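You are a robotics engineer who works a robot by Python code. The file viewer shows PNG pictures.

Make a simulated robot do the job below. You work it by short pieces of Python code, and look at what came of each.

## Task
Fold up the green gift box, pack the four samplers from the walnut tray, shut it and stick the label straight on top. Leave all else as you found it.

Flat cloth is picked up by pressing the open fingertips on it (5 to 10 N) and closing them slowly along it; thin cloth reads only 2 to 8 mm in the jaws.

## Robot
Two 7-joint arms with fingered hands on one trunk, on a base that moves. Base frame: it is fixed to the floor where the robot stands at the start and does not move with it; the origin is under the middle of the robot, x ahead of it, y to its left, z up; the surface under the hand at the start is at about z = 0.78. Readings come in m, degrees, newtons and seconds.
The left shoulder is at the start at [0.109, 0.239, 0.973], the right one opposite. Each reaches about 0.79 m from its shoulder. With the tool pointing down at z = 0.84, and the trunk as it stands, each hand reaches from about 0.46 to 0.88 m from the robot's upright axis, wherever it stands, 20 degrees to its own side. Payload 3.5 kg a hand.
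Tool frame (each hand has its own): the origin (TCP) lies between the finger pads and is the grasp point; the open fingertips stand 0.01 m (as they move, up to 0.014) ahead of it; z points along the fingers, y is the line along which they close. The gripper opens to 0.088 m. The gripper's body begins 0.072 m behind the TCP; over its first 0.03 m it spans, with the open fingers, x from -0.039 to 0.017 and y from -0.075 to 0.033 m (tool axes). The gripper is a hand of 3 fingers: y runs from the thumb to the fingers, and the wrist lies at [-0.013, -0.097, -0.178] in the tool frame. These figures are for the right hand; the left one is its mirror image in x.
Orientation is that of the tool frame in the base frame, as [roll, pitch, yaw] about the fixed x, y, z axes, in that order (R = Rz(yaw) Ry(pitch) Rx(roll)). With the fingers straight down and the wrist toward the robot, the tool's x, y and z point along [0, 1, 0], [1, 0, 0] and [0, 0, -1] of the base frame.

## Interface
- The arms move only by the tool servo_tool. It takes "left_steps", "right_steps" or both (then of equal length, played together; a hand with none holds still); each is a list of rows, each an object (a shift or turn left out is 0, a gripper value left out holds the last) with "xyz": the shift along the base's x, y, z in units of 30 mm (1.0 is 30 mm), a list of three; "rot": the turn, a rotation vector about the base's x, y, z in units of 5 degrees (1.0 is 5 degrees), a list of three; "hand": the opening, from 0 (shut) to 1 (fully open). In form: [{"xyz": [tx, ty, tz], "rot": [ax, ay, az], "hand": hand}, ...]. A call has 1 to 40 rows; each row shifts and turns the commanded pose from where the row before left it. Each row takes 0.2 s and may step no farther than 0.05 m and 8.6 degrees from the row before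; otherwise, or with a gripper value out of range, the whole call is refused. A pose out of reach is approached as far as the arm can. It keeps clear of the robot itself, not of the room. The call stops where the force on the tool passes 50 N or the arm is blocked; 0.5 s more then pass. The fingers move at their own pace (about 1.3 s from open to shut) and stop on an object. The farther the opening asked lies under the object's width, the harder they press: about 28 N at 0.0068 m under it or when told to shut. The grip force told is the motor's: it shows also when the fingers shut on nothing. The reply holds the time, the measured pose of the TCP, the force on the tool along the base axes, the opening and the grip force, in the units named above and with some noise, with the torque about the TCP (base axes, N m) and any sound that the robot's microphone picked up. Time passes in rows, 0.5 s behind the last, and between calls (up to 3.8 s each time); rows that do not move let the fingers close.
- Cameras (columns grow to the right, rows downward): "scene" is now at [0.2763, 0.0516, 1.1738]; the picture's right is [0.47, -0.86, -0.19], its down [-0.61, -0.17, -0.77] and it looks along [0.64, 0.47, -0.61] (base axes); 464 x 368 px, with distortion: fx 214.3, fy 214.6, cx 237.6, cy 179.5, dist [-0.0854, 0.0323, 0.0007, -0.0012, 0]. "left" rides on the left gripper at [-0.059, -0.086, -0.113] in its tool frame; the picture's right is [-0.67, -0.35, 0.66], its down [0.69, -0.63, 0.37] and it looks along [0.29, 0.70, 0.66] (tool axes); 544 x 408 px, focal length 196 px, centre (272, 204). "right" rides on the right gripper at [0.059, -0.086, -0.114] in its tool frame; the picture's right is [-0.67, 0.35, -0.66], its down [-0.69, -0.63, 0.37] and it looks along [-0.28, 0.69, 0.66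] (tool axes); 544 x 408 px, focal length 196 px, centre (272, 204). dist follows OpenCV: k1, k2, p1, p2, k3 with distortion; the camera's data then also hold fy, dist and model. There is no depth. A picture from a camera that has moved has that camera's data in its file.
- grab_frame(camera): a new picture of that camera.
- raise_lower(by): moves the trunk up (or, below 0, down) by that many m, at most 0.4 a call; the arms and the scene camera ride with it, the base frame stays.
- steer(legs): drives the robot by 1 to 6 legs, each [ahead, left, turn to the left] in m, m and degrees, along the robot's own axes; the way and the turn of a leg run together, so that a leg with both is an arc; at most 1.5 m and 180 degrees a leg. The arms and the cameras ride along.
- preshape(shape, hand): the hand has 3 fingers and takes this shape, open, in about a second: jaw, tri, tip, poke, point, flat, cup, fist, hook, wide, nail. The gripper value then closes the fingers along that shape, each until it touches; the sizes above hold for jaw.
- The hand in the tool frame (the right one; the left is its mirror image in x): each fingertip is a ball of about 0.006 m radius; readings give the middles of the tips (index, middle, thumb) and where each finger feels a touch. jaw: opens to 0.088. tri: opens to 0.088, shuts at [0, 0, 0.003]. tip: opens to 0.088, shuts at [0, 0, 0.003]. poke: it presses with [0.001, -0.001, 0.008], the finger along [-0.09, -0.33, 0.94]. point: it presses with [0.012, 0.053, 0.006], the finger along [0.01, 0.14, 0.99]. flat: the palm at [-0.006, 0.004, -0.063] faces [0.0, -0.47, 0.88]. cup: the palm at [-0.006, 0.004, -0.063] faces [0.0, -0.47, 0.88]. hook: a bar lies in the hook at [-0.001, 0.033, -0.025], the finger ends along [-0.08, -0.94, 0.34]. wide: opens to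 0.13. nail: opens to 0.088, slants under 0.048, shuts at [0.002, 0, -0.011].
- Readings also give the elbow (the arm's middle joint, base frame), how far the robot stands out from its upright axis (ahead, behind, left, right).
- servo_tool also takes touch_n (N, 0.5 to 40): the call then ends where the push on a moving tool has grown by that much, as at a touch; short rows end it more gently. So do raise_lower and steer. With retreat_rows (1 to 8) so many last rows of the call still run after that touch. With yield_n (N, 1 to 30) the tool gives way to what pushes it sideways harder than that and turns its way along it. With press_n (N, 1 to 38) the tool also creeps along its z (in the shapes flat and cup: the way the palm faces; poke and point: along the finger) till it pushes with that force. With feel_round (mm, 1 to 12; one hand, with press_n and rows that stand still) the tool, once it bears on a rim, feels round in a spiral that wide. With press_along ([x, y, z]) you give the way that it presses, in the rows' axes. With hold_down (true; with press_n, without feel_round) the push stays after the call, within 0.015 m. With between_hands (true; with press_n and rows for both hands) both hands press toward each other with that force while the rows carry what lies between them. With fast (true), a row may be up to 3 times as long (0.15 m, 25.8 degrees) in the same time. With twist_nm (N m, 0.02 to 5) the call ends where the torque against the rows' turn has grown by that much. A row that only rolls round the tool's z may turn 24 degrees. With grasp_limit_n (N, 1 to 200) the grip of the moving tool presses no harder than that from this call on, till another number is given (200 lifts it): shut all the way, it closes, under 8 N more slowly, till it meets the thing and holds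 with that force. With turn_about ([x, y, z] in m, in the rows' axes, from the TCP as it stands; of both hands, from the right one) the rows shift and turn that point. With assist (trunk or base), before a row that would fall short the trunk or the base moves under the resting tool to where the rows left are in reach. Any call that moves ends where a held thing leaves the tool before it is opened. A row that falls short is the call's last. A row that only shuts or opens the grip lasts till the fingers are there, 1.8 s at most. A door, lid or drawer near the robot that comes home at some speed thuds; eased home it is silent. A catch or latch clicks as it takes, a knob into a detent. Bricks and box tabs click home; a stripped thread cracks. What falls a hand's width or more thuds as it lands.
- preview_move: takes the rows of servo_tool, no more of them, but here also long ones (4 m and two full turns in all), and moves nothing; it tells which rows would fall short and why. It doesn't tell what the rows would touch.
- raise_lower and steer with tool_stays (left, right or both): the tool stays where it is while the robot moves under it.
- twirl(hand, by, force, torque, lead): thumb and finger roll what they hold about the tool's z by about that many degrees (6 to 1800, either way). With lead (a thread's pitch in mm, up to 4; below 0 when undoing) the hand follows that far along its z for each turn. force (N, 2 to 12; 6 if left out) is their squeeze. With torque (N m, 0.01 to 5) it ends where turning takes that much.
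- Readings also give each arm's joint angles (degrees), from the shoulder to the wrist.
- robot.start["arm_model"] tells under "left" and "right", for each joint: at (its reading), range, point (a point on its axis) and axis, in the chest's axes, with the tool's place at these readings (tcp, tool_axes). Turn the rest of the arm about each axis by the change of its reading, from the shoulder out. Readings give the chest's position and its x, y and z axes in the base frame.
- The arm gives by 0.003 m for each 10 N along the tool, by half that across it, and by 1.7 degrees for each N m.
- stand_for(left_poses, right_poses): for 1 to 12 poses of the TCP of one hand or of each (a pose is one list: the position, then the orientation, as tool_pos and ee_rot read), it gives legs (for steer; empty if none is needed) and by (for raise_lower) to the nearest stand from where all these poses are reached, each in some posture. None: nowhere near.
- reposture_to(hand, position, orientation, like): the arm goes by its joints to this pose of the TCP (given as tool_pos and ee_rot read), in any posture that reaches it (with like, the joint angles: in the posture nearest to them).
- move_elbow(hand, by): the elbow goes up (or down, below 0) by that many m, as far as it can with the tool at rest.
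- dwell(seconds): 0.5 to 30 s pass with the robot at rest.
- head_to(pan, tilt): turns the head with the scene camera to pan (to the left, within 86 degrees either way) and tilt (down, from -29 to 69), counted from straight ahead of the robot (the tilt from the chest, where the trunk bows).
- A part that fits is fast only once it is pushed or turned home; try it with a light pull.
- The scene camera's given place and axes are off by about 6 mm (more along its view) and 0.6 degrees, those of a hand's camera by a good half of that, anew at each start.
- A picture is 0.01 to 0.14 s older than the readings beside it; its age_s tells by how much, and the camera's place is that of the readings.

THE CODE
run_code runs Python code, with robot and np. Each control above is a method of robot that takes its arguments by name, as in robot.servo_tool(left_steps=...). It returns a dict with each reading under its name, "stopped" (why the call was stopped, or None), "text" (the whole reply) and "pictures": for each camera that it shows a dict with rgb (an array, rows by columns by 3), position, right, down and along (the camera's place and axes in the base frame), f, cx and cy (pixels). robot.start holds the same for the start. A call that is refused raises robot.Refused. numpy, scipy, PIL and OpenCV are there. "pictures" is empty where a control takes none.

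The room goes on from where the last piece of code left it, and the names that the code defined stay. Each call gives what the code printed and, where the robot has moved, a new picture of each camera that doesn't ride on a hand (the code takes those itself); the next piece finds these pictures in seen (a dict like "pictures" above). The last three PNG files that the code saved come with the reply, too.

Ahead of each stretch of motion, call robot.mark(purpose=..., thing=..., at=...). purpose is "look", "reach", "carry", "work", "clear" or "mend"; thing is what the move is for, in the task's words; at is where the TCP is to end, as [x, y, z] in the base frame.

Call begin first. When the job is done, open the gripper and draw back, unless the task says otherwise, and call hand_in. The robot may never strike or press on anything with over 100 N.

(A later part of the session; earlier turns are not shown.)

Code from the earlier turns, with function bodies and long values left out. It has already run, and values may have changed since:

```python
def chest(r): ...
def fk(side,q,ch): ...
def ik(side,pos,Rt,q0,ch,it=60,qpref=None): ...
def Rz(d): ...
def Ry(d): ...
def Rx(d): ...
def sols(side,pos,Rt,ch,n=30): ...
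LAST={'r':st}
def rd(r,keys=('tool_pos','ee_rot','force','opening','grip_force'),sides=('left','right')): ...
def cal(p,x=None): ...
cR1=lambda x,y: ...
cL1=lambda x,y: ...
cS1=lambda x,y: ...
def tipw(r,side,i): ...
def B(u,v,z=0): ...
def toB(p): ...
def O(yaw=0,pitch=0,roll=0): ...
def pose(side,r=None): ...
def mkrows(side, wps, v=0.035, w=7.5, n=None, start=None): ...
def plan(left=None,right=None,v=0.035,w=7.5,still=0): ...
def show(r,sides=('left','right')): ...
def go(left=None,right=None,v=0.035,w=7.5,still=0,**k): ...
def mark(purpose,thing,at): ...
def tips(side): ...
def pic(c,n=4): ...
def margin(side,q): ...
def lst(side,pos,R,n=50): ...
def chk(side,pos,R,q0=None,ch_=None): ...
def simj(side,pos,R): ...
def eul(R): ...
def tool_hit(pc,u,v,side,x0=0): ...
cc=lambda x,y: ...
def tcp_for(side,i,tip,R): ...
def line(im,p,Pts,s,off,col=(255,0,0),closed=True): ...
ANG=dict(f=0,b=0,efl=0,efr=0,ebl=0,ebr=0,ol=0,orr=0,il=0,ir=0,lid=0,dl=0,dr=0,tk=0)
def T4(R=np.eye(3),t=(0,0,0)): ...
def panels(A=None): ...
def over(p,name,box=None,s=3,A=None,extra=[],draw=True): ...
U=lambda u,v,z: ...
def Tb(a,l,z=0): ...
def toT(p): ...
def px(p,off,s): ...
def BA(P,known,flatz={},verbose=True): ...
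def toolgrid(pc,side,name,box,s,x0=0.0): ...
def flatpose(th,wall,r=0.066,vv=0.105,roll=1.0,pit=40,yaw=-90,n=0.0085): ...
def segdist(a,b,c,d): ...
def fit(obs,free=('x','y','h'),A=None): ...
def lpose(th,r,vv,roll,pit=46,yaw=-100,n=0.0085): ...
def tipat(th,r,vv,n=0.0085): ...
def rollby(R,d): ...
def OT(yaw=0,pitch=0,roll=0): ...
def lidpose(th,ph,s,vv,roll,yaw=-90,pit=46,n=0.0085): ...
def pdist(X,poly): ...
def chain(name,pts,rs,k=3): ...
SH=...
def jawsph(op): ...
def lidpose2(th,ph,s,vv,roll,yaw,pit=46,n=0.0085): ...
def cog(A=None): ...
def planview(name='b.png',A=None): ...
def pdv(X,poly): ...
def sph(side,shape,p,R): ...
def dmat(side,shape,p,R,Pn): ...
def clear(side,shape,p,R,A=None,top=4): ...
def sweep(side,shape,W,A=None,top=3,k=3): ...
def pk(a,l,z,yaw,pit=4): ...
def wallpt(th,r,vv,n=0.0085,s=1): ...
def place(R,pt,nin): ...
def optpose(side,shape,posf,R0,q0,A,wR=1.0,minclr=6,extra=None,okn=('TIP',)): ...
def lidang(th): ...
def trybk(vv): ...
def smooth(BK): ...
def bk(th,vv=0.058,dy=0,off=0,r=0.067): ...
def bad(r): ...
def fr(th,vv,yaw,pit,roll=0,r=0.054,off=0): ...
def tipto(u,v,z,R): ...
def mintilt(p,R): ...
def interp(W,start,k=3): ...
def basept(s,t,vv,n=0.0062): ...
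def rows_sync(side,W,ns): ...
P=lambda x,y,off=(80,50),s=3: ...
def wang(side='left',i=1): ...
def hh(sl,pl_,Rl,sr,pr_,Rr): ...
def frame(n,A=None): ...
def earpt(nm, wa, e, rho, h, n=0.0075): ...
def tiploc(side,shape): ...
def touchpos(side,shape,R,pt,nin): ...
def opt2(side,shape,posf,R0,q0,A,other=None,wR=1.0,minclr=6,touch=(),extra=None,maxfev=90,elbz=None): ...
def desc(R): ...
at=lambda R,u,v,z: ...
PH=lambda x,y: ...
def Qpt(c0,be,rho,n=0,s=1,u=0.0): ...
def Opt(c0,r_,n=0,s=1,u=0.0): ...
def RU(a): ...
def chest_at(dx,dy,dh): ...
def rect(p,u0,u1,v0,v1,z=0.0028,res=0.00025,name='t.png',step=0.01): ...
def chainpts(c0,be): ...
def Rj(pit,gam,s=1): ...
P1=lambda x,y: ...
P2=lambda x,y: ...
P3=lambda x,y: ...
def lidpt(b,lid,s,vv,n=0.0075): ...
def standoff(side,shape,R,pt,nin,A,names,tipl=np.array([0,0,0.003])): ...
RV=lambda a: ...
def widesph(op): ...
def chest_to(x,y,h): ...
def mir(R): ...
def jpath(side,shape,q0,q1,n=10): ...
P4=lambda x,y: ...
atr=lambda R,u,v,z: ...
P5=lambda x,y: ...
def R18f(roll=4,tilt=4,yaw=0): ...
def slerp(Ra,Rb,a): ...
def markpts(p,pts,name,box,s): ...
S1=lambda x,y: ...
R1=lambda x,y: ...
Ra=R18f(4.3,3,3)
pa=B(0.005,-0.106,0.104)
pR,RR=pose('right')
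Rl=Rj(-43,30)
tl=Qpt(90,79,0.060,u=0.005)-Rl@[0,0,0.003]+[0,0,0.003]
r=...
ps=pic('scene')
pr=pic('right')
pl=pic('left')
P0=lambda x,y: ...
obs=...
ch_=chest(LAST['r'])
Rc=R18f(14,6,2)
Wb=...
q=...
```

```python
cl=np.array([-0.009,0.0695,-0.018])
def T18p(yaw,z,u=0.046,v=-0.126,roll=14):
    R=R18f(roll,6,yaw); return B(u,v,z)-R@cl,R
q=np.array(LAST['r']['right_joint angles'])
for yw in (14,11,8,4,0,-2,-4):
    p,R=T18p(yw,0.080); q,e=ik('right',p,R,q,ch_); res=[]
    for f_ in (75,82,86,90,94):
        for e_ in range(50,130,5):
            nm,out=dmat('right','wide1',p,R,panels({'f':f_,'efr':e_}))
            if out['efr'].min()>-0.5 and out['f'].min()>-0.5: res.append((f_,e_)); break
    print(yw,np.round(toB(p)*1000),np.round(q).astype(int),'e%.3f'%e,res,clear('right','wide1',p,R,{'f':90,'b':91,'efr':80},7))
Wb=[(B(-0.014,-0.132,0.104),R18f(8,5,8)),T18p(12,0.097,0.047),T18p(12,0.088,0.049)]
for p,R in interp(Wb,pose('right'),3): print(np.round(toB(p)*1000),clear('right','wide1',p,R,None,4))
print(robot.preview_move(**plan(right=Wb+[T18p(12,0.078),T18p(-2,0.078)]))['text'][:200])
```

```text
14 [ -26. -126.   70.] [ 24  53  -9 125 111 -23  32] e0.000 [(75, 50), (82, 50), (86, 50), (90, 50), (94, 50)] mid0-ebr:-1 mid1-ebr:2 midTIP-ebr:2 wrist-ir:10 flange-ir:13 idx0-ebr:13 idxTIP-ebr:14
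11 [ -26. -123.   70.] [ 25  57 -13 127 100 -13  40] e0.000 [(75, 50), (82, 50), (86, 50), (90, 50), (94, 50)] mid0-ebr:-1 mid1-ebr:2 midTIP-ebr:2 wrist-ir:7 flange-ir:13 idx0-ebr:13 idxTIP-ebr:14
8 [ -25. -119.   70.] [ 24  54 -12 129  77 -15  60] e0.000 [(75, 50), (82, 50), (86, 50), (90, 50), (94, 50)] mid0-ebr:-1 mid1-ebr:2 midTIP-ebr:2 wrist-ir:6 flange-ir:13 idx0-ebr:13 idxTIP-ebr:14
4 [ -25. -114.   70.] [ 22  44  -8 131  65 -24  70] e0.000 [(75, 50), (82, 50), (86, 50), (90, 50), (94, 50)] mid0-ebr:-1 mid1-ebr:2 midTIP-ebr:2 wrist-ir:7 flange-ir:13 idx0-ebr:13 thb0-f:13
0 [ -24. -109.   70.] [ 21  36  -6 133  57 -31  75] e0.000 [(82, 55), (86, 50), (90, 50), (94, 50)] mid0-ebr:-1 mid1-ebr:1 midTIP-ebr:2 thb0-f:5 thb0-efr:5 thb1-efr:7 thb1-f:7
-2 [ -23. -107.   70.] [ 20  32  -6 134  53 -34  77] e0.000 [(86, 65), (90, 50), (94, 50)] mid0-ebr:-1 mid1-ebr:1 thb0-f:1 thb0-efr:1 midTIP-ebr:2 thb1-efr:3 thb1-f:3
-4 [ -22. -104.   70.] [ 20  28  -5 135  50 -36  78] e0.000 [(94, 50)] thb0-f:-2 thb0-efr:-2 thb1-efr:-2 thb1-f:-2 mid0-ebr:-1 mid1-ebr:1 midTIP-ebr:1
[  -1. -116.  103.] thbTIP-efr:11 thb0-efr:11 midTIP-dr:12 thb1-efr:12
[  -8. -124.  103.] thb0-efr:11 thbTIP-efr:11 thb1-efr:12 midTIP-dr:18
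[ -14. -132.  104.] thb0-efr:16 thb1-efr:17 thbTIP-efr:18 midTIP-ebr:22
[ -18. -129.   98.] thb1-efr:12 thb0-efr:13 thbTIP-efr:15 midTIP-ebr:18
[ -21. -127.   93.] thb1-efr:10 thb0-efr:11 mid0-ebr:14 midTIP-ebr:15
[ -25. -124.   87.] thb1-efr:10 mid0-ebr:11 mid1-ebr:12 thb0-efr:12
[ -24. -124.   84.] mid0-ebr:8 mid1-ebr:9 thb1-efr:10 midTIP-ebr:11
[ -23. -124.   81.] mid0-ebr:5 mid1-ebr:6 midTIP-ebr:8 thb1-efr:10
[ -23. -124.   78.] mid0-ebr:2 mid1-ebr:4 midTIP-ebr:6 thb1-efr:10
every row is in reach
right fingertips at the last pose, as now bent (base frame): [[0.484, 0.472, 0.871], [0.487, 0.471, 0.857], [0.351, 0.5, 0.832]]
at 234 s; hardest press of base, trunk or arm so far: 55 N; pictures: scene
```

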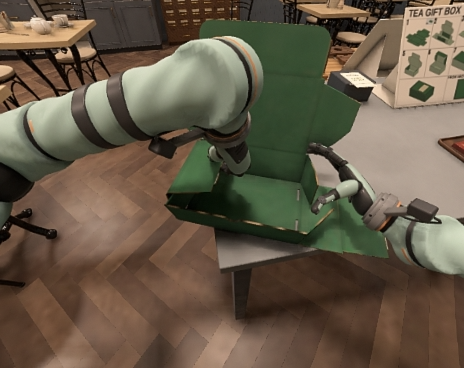

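```python
def T18p(yaw,z,u=0.046,v=-0.126,roll=12):
    R=R18f(roll,8,yaw); return B(u,v,z)-R@cl,R
Wb=[(B(-0.012,-0.128,0.104),R18f(7,5,6),None,0.02),T18p(7,0.098,0.047)+(None,0.015),T18p(7,0.088,0.049)+(None,0.008),T18p(7,0.076,0.044)+(None,0.004)]
for p,R in interp(Wb,pose('right'),2): print(np.round(toB(p)*1000),clear('right','wide1',p,R,None,5))
mark('work','green gift box: hold the back wall upright by its ear',Wb[-1][0])
r=go(right=Wb,still=2)
print(r['right_fingertips'],tips('left'),tips('right'))
ps=pic('scene');pr=pic('right');pl=pic('left'); ANG.update(b=91)
over(ps,'o1.png',(150,20,464,300),3); over(pr,'o2.png',None,2); over(pl,'o3.png',None,2)
```

```text
[  -4. -118.  103.] thbTIP-efr:11 thb0-efr:11 thb1-efr:12 midTIP-dr:14 mid0-dr:15
[ -12. -128.  104.] thb0-efr:14 thb1-efr:14 thbTIP-efr:15 midTIP-ebr:21 mid0-ebr:22
[ -18. -123.   97.] thb1-efr:7 thb0-efr:8 thbTIP-efr:10 midTIP-ebr:16 mid0-ebr:16
[ -24. -118.   90.] thb1-efr:4 thb0-efr:5 thbTIP-efr:8 thb2-efr:11 mid0-ebr:12
[ -23. -118.   85.] thb1-efr:3 thb0-efr:5 mid0-ebr:7 mid1-ebr:8 thbTIP-efr:8
[ -22. -118.   80.] mid0-ebr:2 thb1-efr:3 mid1-ebr:4 thb0-efr:5 midTIP-ebr:6
[ -25. -118.   74.] mid0-ebr:-4 mid1-ebr:-1 midTIP-ebr:3 thb1-efr:5 thb0-efr:7
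[ -27. -118.   68.] mid0-ebr:-6 mid1-ebr:-3 midTIP-ebr:4 idx0-ebr:5 idx1-ebr:7
t 237.0 stopped: None
  left box [ 5.8 56.4 97.4] F [2.1 0.6 3.2] open 0.0 grip 14.3 q [106.4, 41.3, -57.6, 103.9, 113.4, -121.9, 0.8] elb [0.346, 0.9011, 0.9925]
  right box [ -26.6 -116.8   68.8] F [-1.8 -1.8  6.4] open 0.1293 grip 0.1 q [40.2, 80.2, -39.2, 133.2, 117.6, 19.3, 15.8] elb [0.1486, 0.0829, 0.9018]
  | left_mean force: [0.76, 0.59, 3.54]
  | left_touch: [[-0.0031, 0.0, 0.0], [0.0103, 0.004, 0.0027], [-0.0028, -0.005, 0.0035]]
  | right_mean force: [-1.62, -0.35, 5.74]
  | right_touch: [-, [-0.0101, 0.0714, -0.0182], -]
  | right joints allow a turn about the tool's z of: [30.0, -10.0]
  | hardest press of base, trunk or arm so far: 55 N
  | stops so far: 2, the hardest at 51 N
[[0.0054, 0.0693, -0.0113], [-0.0065, 0.0712, -0.011], [-0.0002, -0.0711, -0.0129]] [[  1.7  57.2  92.5]
 [ 14.9  51.8  95.7]
 [  5.9  63.6 100.3]] [[  40.4 -117.4   90.6]
 [  45.  -118.2   79.5]
 [ -93.8 -139.6   55.2]]
at 237 s; hardest press of base, trunk or arm so far: 55 N; pictures: scene, o1.png, o2.png, o3.png
```

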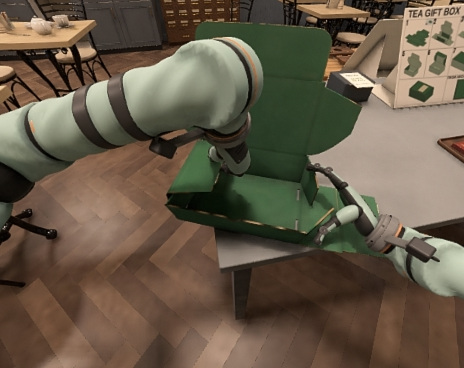

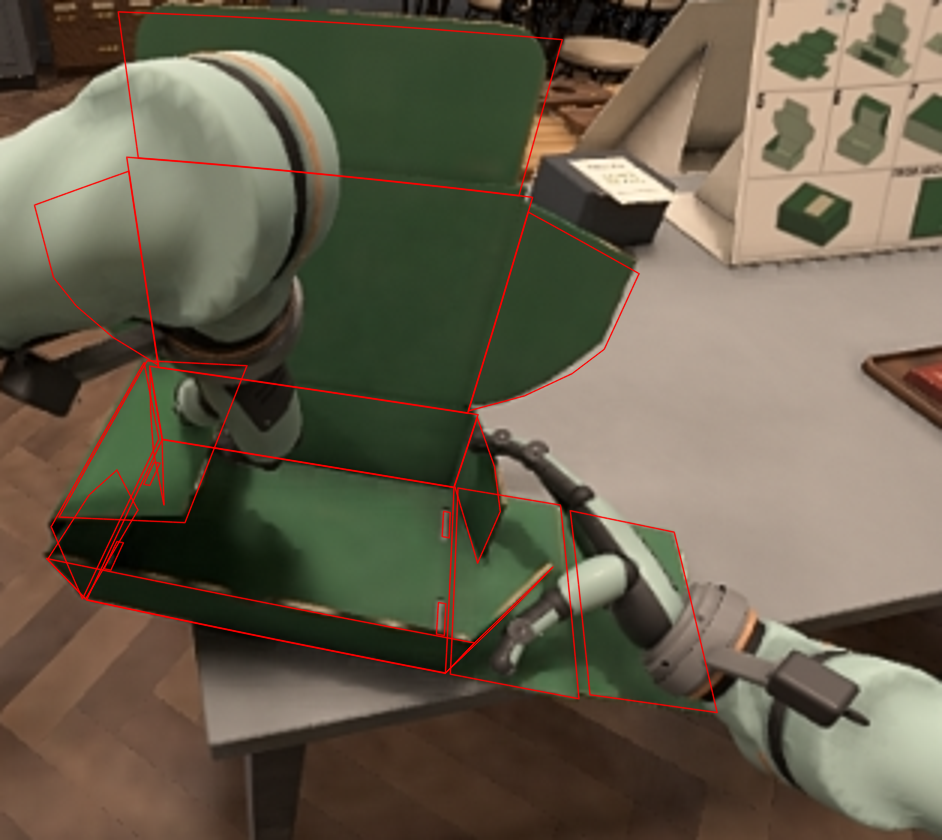

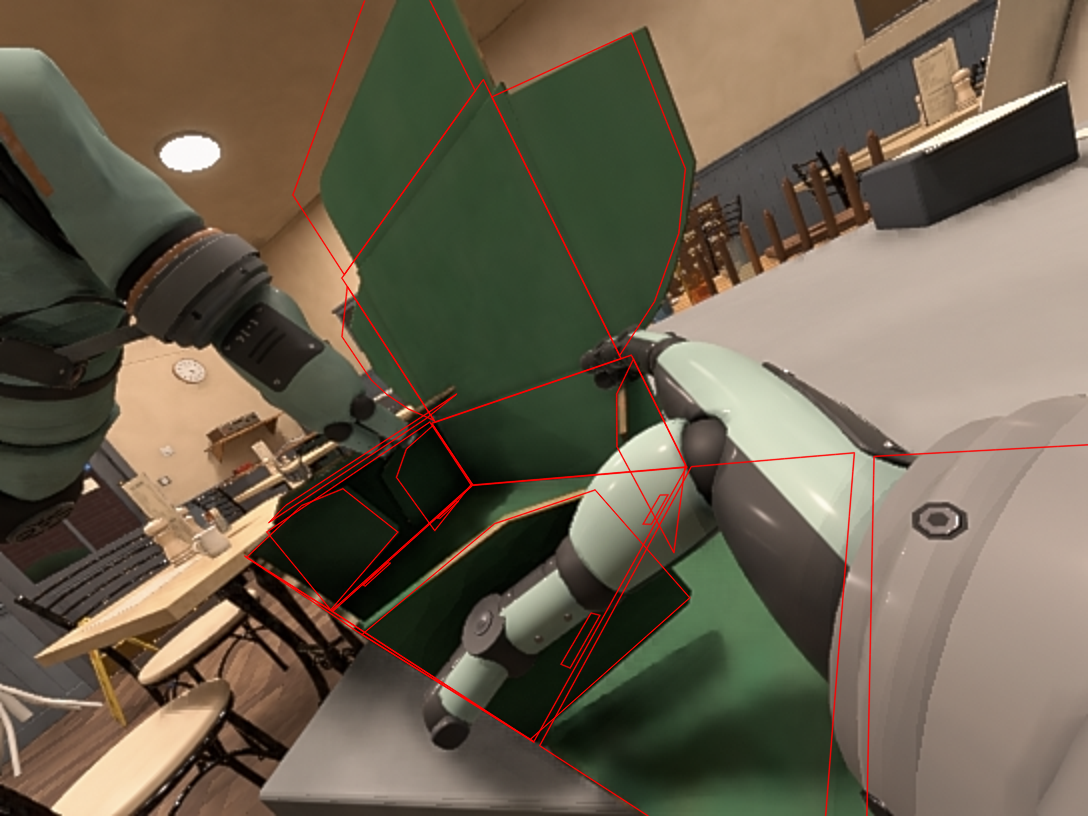

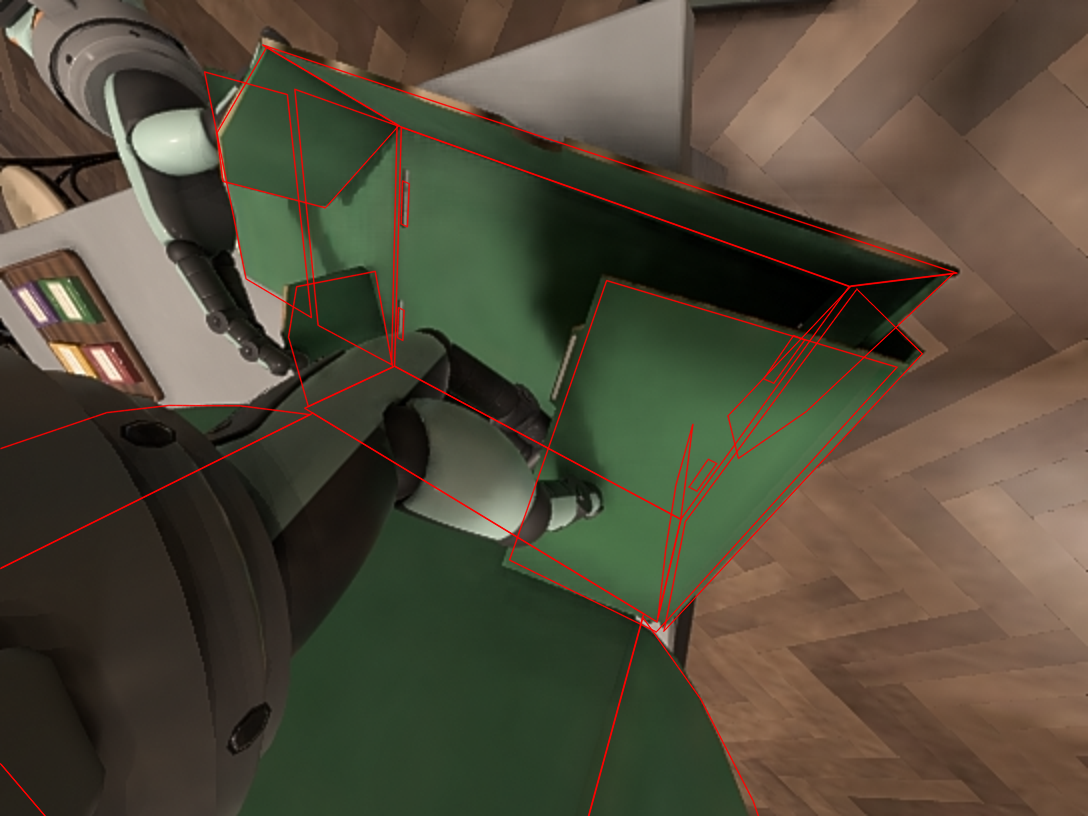

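```python
pL,RL=pose('left')
Wc=[T18p(7,0.0755,0.044,-0.1255),T18p(2,0.0745,0.045,-0.125),T18p(-2.5,0.0745,0.046,-0.124)]
rr=rows_sync('right',Wc,[2,4,5]); ll=rows_sync('left',[(pL+U(0,0.003,0.007),RL),(pL+U(0,0.003,0.007),RL)],[3,8])
mark('work','green gift box: press the front wall upright',Wc[-1][0])
r=show(robot.servo_tool(right_steps=rr+[{'xyz':[0,0,0]}]*2,left_steps=ll+[{'xyz':[0,0,0]}]*2))
print(r['right_fingertips'],tips('left'),tips('right'))
ps=pic('scene');pr=pic('right');pl=pic('left'); ANG.update(b=90,f=89,il=76,efr=55)
over(ps,'o1.png',(150,20,464,300),3); over(pr,'o2.png',None,2); over(pl,'o3.png',None,2)
```

```text
t 239.7 stopped: None
  left box [  5.8  57.8 105.3] F [3.1 2.8 0.7] open 0.0 grip 14.7 q [107.1, 41.8, -57.3, 103.5, 114.5, -122.0, 0.4] elb [0.3433, 0.9037, 0.9934]
  right box [ -24.6 -107.6   68.3] F [-1.8 -7.4 14.2] open 0.1295 grip 0.1 q [47.5, 79.4, -49.6, 137.4, 126.3, 37.0, -4.4] elb [0.1692, 0.0909, 0.9015]
  | left_mean force: [2.68, 1.9, 1.18]
  | left_touch: [[-0.0041, -0.0003, 0.0014], [0.011, 0.0018, 0.0027], [-0.0007, -0.0049, 0.0041]]
  | right_mean force: [-3.81, -6.43, 13.03]
  | right_touch: [-, [-0.0118, 0.0718, -0.0197], [0.0013, -0.0613, -0.0131]]
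  | left joints allow a turn about the tool's z of: [90.0, -190.0]
  | right joints allow a turn about the tool's z of: [30.0, -320.0]
  | hardest press of base, trunk or arm so far: 55 N
  | stops so far: 2, the hardest at 51 N
[[0.0054, 0.0693, -0.0113], [-0.0098, 0.0719, -0.0102], [-0.0002, -0.0711, -0.0129]] [[  1.7  58.6 100.4]
 [ 16.7  53.1 103.3]
 [  7.2  65.4 109.1]] [[  41.3 -117.6   91. ]
 [  47.3 -118.7   76.8]
 [ -94.1 -120.8   53.6]]
at 240 s; hardest press of base, trunk or arm so far: 55 N; pictures: scene, o1.png, o2.png, o3.png
```

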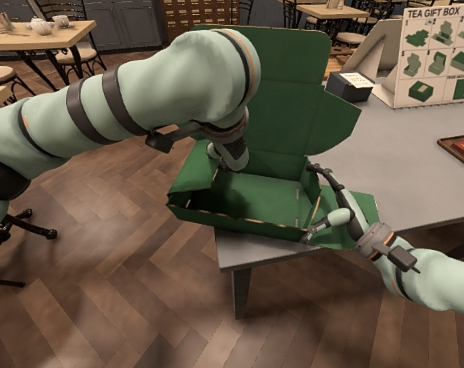

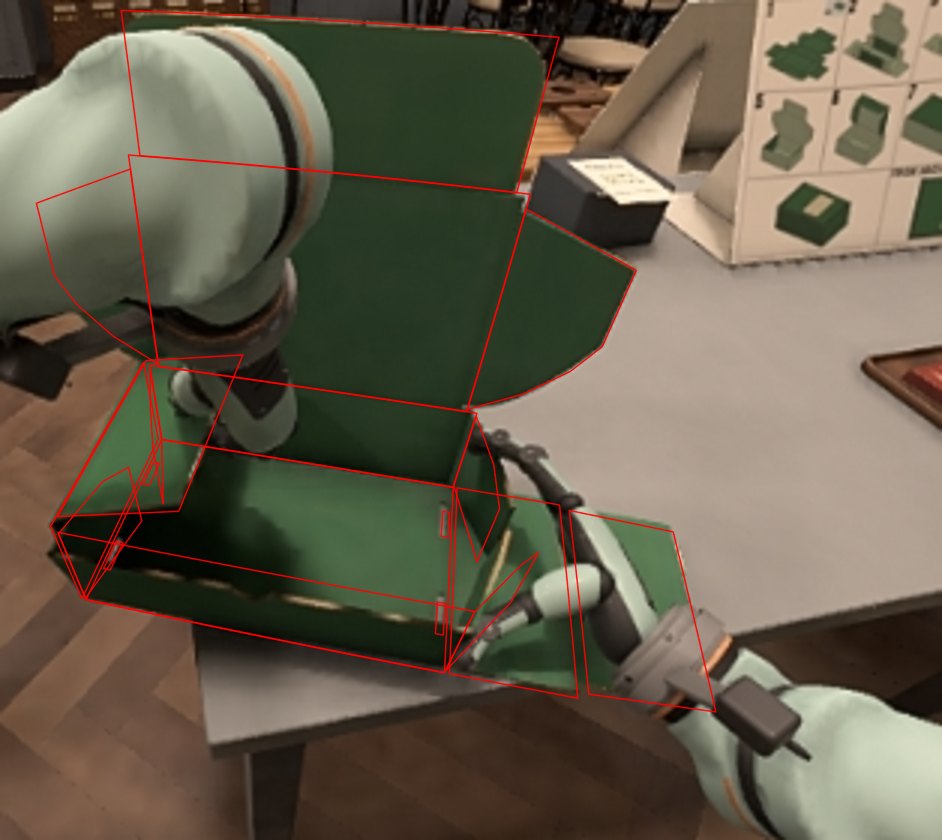

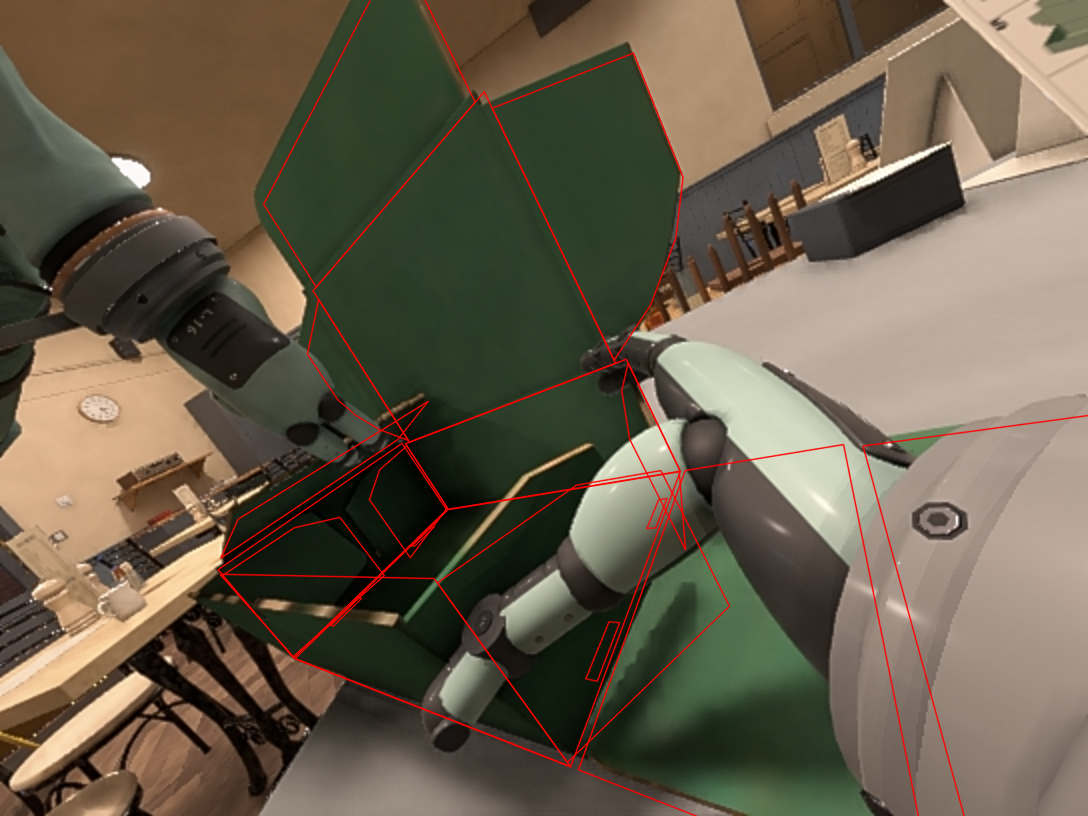

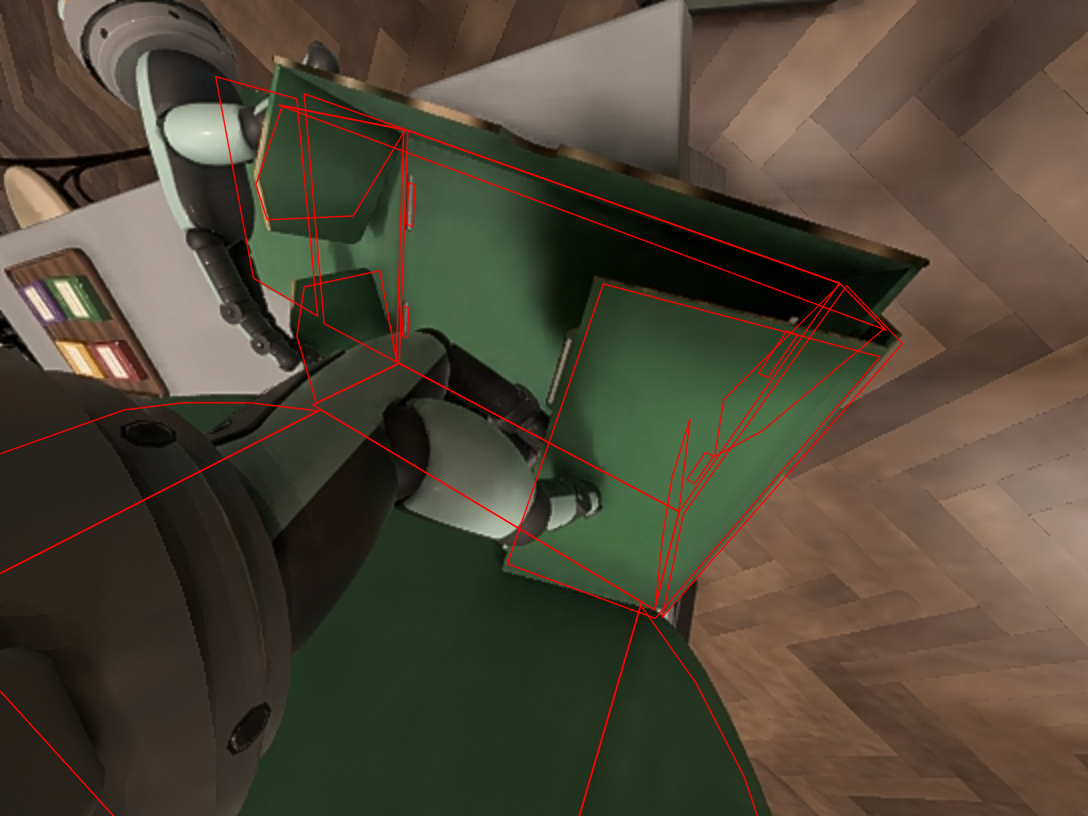

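```python
rows=[]
for i in range(5):
    rows.append({'xyz':list(map(float,U(0.0011,-0.0007,0)/0.03)),'rot':[0,0,0.06],'hand':1-0.018*(i+1)})
r=show(robot.servo_tool(right_steps=rows+[{'xyz':[0,0,0]}]*3))
print(r['right_fingertips'],tips('left'),tips('right'))
ps=pic('scene');pr=pic('right');pl=pic('left'); ANG.update(b=90,f=89,il=76,efr=75)
over(ps,'o1.png',(150,20,464,300),3); over(pr,'o2.png',None,2); over(pl,'o3.png',None,2)
```

```text
t 241.5 stopped: None
  left box [  5.9  58.5 104.8] F [-0.3  1.7  1.7] open 0.0 grip 15.0 q [107.2, 41.9, -57.4, 103.7, 114.6, -122.1, 0.6] elb [0.3437, 0.9057, 0.9943]
  right box [ -19.5 -107.8   67. ] F [-2.  -0.6  6.4] open 0.1222 grip 4.6 q [47.2, 79.6, -48.8, 136.1, 126.4, 34.6, -1.3] elb [0.1685, 0.0876, 0.9031]
  | left_mean force: [0.77, 1.35, 2.09]
  | left_touch: [[-0.0044, -0.0003, 0.0011], [0.0112, 0.0019, 0.0028], [-0.0009, -0.0049, 0.0044]]
  | right_mean force: [-3.3, -0.93, 6.72]
  | right_touch: [-, [-0.0075, 0.069, -0.0169], [-0.0011, -0.0554, -0.0093]]
  | right joints allow a turn about the tool's z of: [30.0, -20.0]
  | hardest press of base, trunk or arm so far: 55 N
  | stops so far: 2, the hardest at 51 N
[[0.0047, 0.0633, -0.0062], [-0.0039, 0.068, -0.0086], [0.0003, -0.064, -0.0068]] [[  1.8  59.2  99.9]
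 [ 16.9  53.7 102.7]
 [  7.2  65.2 109.1]] [[  41.3 -112.4   85.7]
 [  47.7 -115.9   78.6]
 [ -82.2 -115.3   54.8]]
at 242 s; hardest press of base, trunk or arm so far: 55 N; pictures: scene, o1.png, o2.png, o3.png
```

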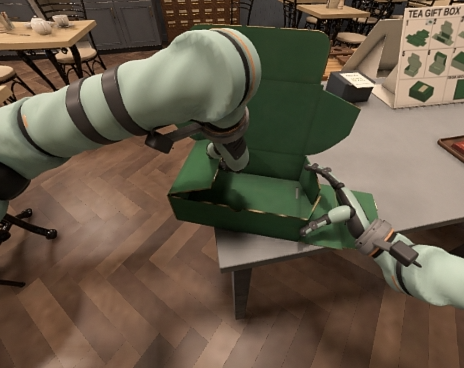

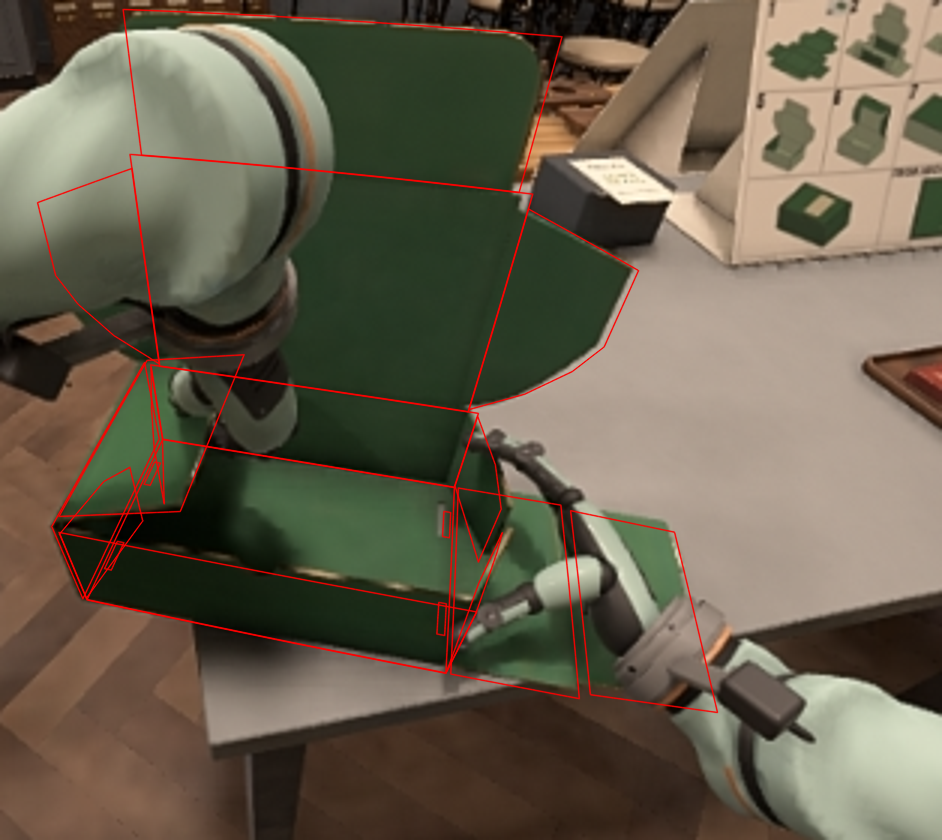

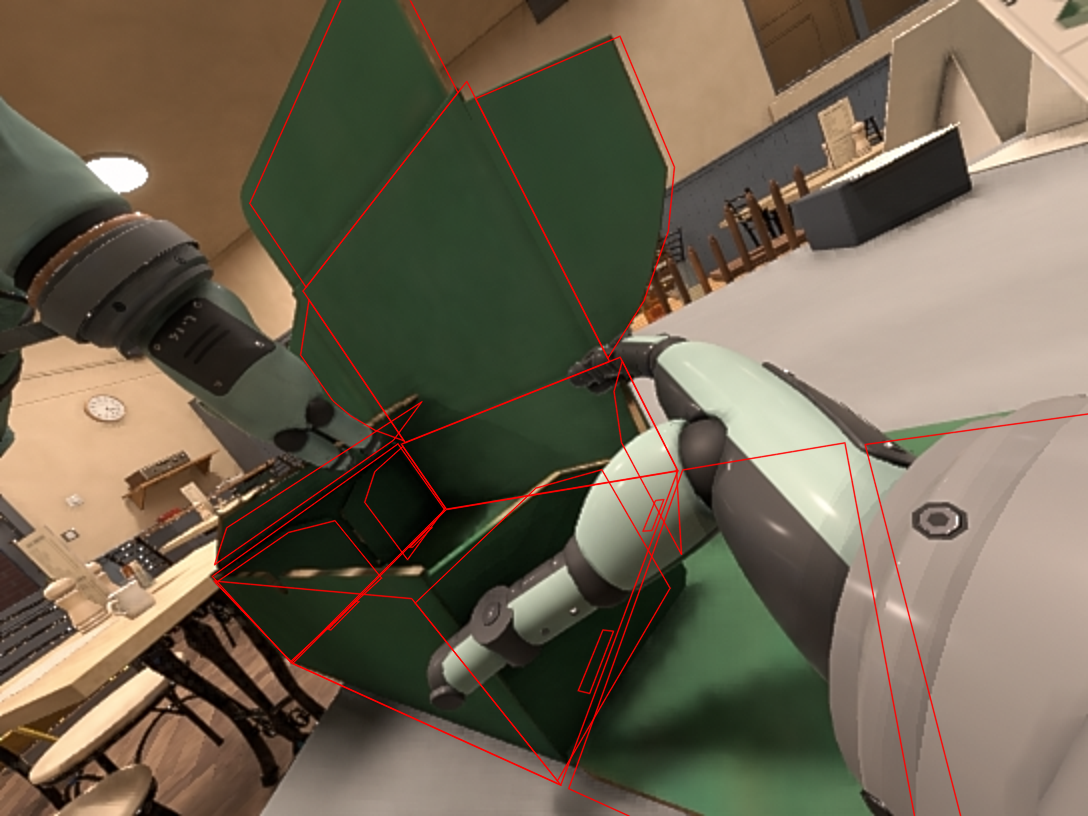

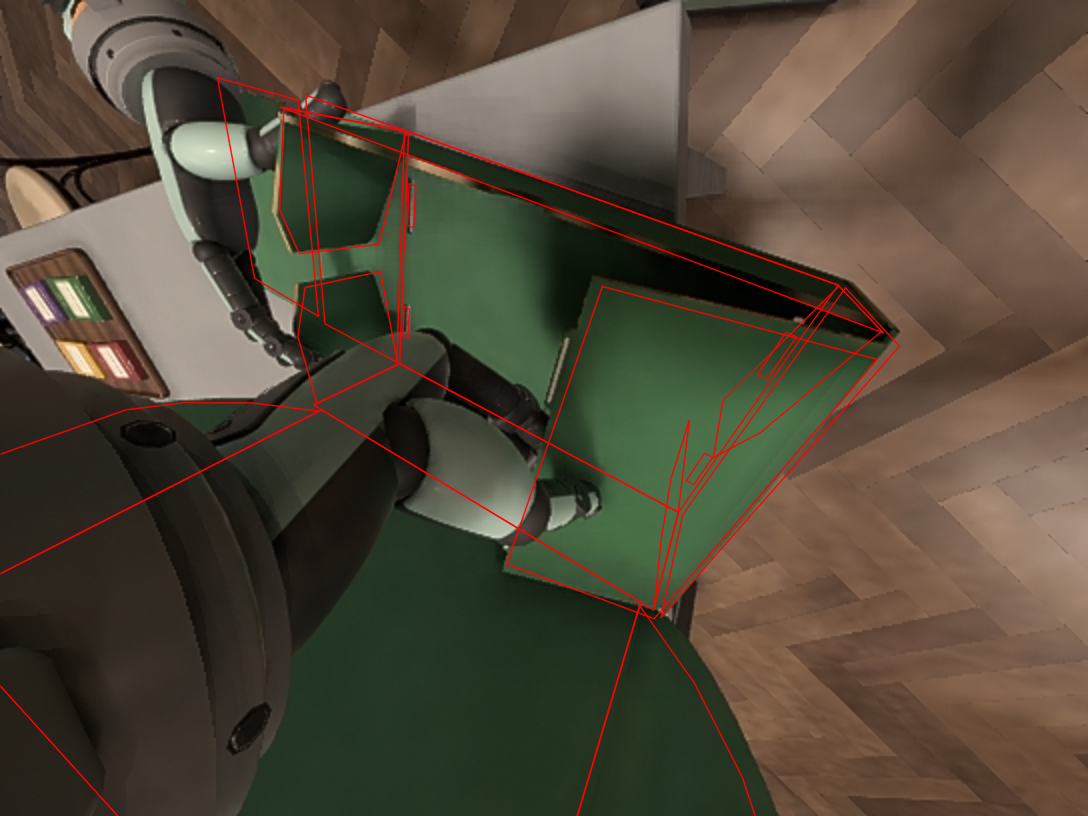

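```python
P0=lambda x,y:P(x,y,(150,20),3)
obs=[(ps,*P0(85,597),'base',1),(ps,*P0(632,265),'dr',4),(ps,*P0(57,527),'f',2),(ps,*P0(470,598),'f',1),(ps,*P0(668,523),'ir',2),(ps,*P0(446,662),'base',0),(ps,*P0(513,193),'lid',1),
(pr,*PH(612,35),'dr',4),(pr,*PH(425,570),'f',1),(pr,*PH(568,765),'base',0),(pr,*PH(213,576),'f',2),(pr,*PH(295,658),'base',1),(pr,*PH(555,472),'efr',3),
(pl,*PH(278,110),'f',1),(pl,*PH(897,333),'f',2),(pl,*PH(290,255),'efr',2),(pl,*PH(296,283),'ebr',2),(pl,*PH(593,277),'il',1),(pl,*PH(505,572),'il',2)]
fit(obs,('x','y','h','f','b','lid','efr','ebr','ol','il'))
ANG.update(efl=88,ebl=88)
def jawsph(op):
    h=op*44+6
    return chain('idx',[(5,h,3),(7,h*.84+10,-13),(9,h*.52+20,-33),(10,23,-66)],[6,6.5,7.5,10])+chain('mid',[(-9,h,3),(-9,h*.84+10,-12),(-9,h*.52+22,-31),(-8,25,-66)],[6,6.5,7.5,10])+chain('thb',[(0,-h,2),(1,-h*.6-13,-17),(1,-h*.23-23.5,-42),(10,-26,-79)],[7,8,9,14])
def cgrip(c0,be,rho,r_,gam,s=1,u=0.0,nf=0.007,nt=0.0075):
    F=toB(Qpt(c0,be,rho,nf,s,u)); T=toB(Opt(c0,r_,nt,s,u)); d=(F-T)[1:]*[s,1]
    pit=np.degrees(np.arctan2(d[1],-d[0])); op=(np.linalg.norm(d)-0.012)/0.088
    R=Rj(pit,gam,s); return B(*(F+T)/2)-R@[0.002*s,0,0.003],R,float(np.clip(op,0,1)),pit
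def cfing(c0,be,rho,pit,op,gam,s=1,u=0.0,nf=0.007):
    R=Rj(pit,gam,s); return Qpt(c0,be,rho,nf,s,u)-R@[0.002*s,op*0.044+0.006,0.003],R,op,pit
ch_=chest(LAST['r'])
ST=[(53,66,cfing(53,66,0.05,62,0.8,28)),(63,72,cgrip(63,72,0.054,0.068,28)),(76,80,cgrip(76,80,0.056,0.066,27)),(88,92,cgrip(88,92,0.056,0.062,25)),(91,120,cgrip(91,120,0.053,0.055,22)),(91,150,cgrip(91,150,0.048,0.048,20)),(91,176,cgrip(91,176,0.042,0.040,20))]
q=np.array([49,33,8,83,151,-84,-58.])
for c0,be,(p,R,op,pit) in ST:
    q,e=ik('left',p,R,q,ch_); print(c0,be,np.round(toB(p)*1000),'pit %.0f op %.2f'%(pit,op),np.round(q).astype(int),'e%.3f'%e,clear('left',op,p,R,{'ol':c0,'il':be},9).replace('TIP','T'))
```

```text
{'x': 468.5, 'y': 597.7, 'h': -10.7, 'f': 89.5, 'b': 96.8, 'lid': -8.4, 'efr': 67.8, 'ebr': 58.8, 'ol': 90.1, 'il': 72.7} res [0.3 1.5 0.9 2.  0.8 0.8 4.  3.6 4.6 0.4 1.4 2.7 3.  5.9 9.3 0.9 0.6 6.9 0.7]
53 66 [ -3. 171.  83.] pit 62 op 0.80 [ 46  35   7  90 148 -82 -55] e0.000 idxT-il:-3 idx0-il:1 midT-il:4 mid0-il:8 idx1-il:10 mid1-il:17 thbT-ol:22 thb0-ol:23 idx2-il:26
63 72 [ -3. 142.  91.] pit 60 op 0.68 [ 47  34   5  95 142 -77 -53] e0.000 idxT-il:-3 thbT-ol:1 idx0-il:2 thb0-ol:3 midT-il:3 thb1-ol:8 mid0-il:8 idx1-il:10 thb0-il:11
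76 80 [ -3. 118.  90.] pit 41 op 0.71 [ 53  42  -4 101 131 -76 -45] e0.000 idxT-il:-3 thbT-ol:1 idx0-il:2 thb0-ol:2 midT-il:3 thb1-ol:6 mid0-il:8 thb1-il:10 thb0-il:10
88 92 [-3. 97. 79.] pit 23 op 0.70 [ 63  49 -16 104 121 -80 -35] e0.000 idxT-il:-3 thbT-ol:1 thb0-ol:2 idx0-il:2 midT-il:3 thb1-ol:4 thbT-efl:5 thb0-efl:6 thbT-ebl:7
91 120 [-3. 96. 61.] pit 4 op 0.58 [ 74  52 -28 105 117 -88 -25] e0.000 idxT-il:-2 thbT-ol:0 thb0-efl:1 thb0-ol:1 thbT-ebl:1 thb1-ol:1 thbT-efl:2 midT-il:2 idx0-il:3
91 150 [ -3. 105.  49.] pit -9 op 0.37 [ 81  53 -37 104 115 -96 -18] e0.000 idxT-il:-1 thb1-ol:0 thb0-efl:0 thbT-ol:0 thb0-ol:1 thbT-ebl:1 thb1-efl:1 thbT-efl:2 midT-il:2
91 176 [ -3. 115.  42.] pit -8 op 0.14 [ 79  54 -36 104 115 -96 -21] e0.000 thbT-ol:0 idxT-il:0 thbT-ebl:1 midT-il:1 thbT-efl:2 thb0-ol:2 thb0-efl:2 thb0-ebl:3 idx0-il:4
at 242 s; hardest press of base, trunk or arm so far: 55 N; pictures: none, as the robot has not moved
```

```python
ANG['b']=90;ANG['lid']=0
ps,pl,pr=pic('scene'),pic('left'),pic('right')
over(ps,'s.png',None,2,draw=False);over(pl,'l.png',None,2);over(pr,'r.png',None,2)
for x in ST: print(x[0],x[1],np.round(toB(x[2][0])*1000,1),np.round(x[2][2],2),np.round(x[2][3],1))
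show(LAST['r']);print(tips('left'),tips('right'))
```

```text
53 66 [ -3.2 171.2  82.6] 0.8 62
63 72 [ -3.2 141.8  91. ] 0.68 59.7
76 80 [ -3.1 117.5  89.8] 0.71 41.3
88 92 [-3.1 97.5 79.4] 0.7 22.6
91 120 [-3.  96.2 61.4] 0.58 4.5
91 150 [ -2.9 105.2  48.5] 0.37 -9.0
91 176 [ -2.9 115.3  42.2] 0.14 -8.4
t 241.5 stopped: None
  left box [  4.7  57.1 104.8] F [-0.3  1.7  1.7] open 0.0 grip 15.0 q [107.2, 41.9, -57.4, 103.7, 114.6, -122.1, 0.6] elb [0.3437, 0.9057, 0.9943]
  right box [ -24.2 -108.6   67. ] F [-2.  -0.6  6.4] open 0.1222 grip 4.6 q [47.2, 79.6, -48.8, 136.1, 126.4, 34.6, -1.3] elb [0.1685, 0.0876, 0.9031]
  | left_mean force: [0.77, 1.35, 2.09]
  | left_touch: [[-0.0044, -0.0003, 0.0011], [0.0112, 0.0019, 0.0028], [-0.0009, -0.0049, 0.0044]]
  | right_mean force: [-3.3, -0.93, 6.72]
  | right_touch: [-, [-0.0075, 0.069, -0.0169], [-0.0011, -0.0554, -0.0093]]
  | right joints allow a turn about the tool's z of: [30.0, -20.0]
  | hardest press of base, trunk or arm so far: 55 N
  | stops so far: 2, the hardest at 51 N
[[  0.6  57.9  99.9]
 [ 15.6  52.1 102.7]
 [  6.1  63.7 109.1]] [[  36.5 -114.5   85.7]
 [  42.8 -118.1   78.6]
 [ -87.1 -114.9   54.8]]
at 242 s; hardest press of base, trunk or arm so far: 55 N; pictures: s.png, l.png, r.png
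```

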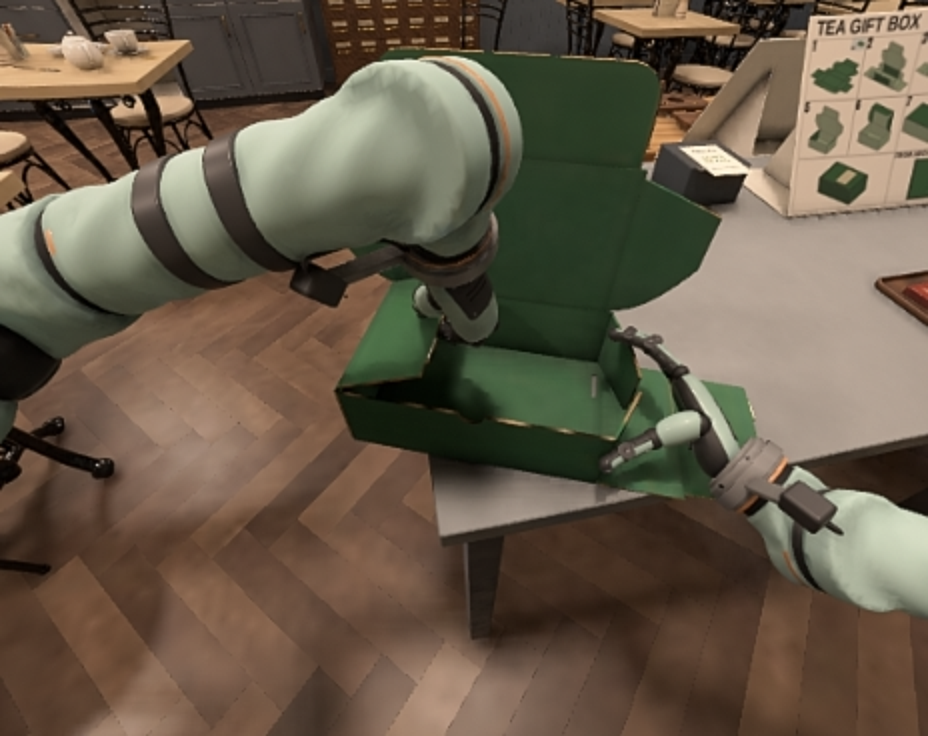

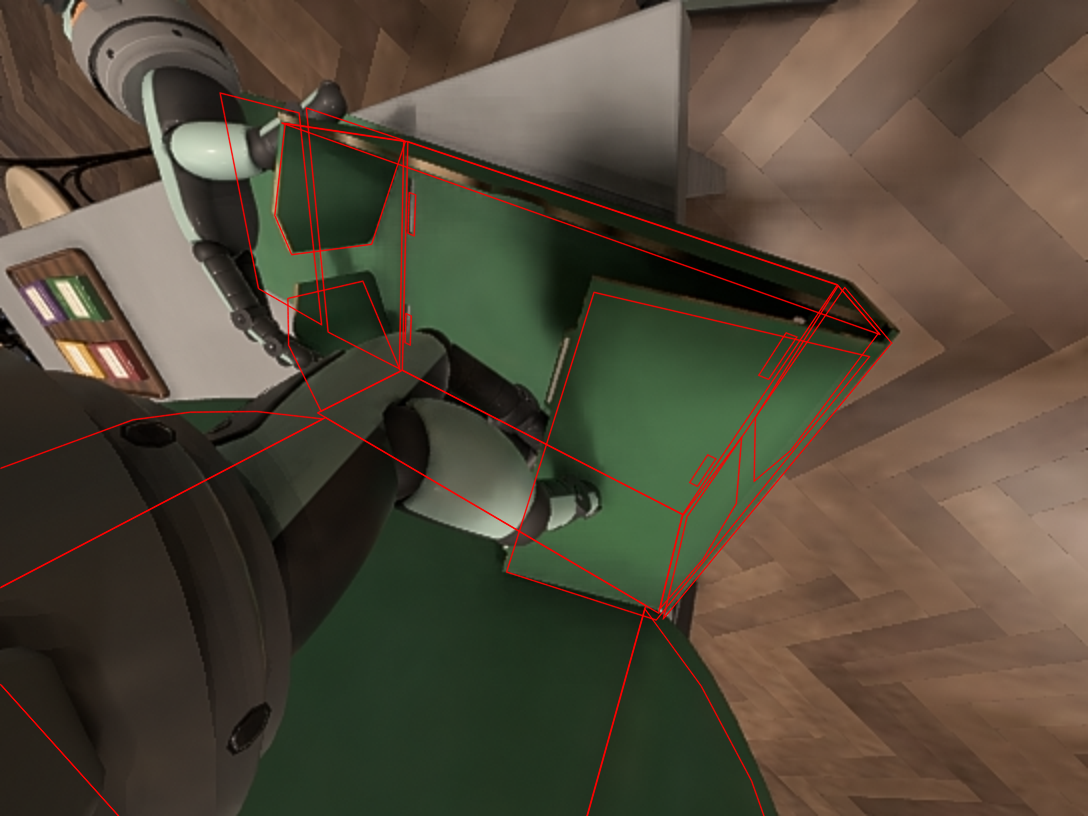

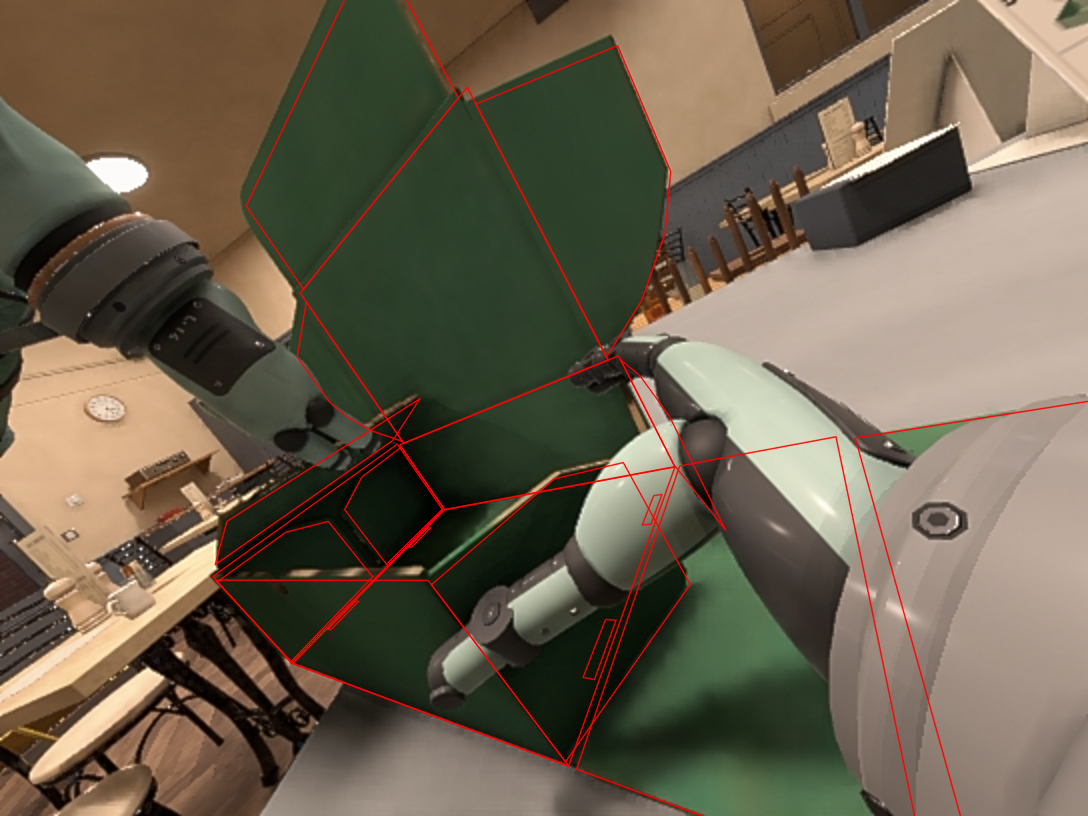

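```python
Wb=[(Qpt(c,b,0.06,0,1,0.005),Rj(p,30)) for c,b,p in [(84,66,-35),(78,62,-28),(62,63,-16),(53,65,-6)]]
Ab=[dict(ol=c,il=b) for c,b in [(84,66),(78,62),(62,63),(53,65)]]
sweep('left',0.0,Wb,Ab,top=4,k=1)
Wr=[(Qpt(53,65,0.06+0.036,0,1,0.003),Rj(-2,30)),(B(0,0.190,0.150),Rj(25,30)),(B(-0.002,0.208,0.105),Rj(52,30))]
for w,o in zip(Wr,(0.3,0.45,0.75)):
    print(np.round(toB(w[0])*1000),clear('left',o,w[0],w[1],dict(ol=53,il=65),4))
print(np.round(toB(Wb[-1][0])*1000))
for x in ST: print(x[0],x[1],desc(x[2][1]) if 'desc' in globals() else '')
```

```text
0 1.0 [ 103   46  -51  105  114 -117   -3] e0.000 elb [0.07 0.29 0.2 ] thbTIP-il:-3 midTIP-il:-0 mid0-il:0 thb0-il:2
1 1.0 [  98   50  -45  106  115 -113   -7] e0.000 elb [0.07 0.31 0.19] thbTIP-il:-3 midTIP-il:-0 mid0-il:1 thb0-il:2
2 1.0 [  89   55  -33  106  117 -105  -17] e0.000 elb [0.05 0.36 0.17] thbTIP-il:-2 midTIP-il:-0 mid0-il:1 idxTIP-il:2
3 1.0 [ 81  57 -25 105 119 -98 -24] e0.000 elb [0.04 0.38 0.14] thbTIP-il:-3 midTIP-il:-1 mid0-il:0 idxTIP-il:2
[  3. 123. 156.] thbTIP-il:11 thb0-il:16 idxTIP-il:24 thb1-il:27
[ -0. 190. 150.] idxTIP-il:30 idx0-il:32 midTIP-il:36 idx1-il:38
[ -2. 208. 105.] idxTIP-il:33 idx0-il:36 midTIP-il:39 mid0-il:43
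[  5. 140. 124.]
53 66 z[ 0.47 -0.78 -0.41] y[ 0.   -0.47  0.88]
63 72 z[ 0.47 -0.76 -0.45] y[-0.   -0.5   0.86]
76 80 z[ 0.45 -0.59 -0.67] y[-0.   -0.75  0.66]
88 92 z[ 0.42 -0.35 -0.84] y[ 0.   -0.92  0.39]
91 120 z[ 0.37 -0.07 -0.92] y[ 0.   -1.    0.08]
91 150 z[ 0.34  0.15 -0.93] y[ 0.   -0.99 -0.16]
91 176 z[ 0.34  0.14 -0.93] y[ 0.   -0.99 -0.15]
at 242 s; hardest press of base, trunk or arm so far: 55 N; pictures: none, as the robot has not moved
```

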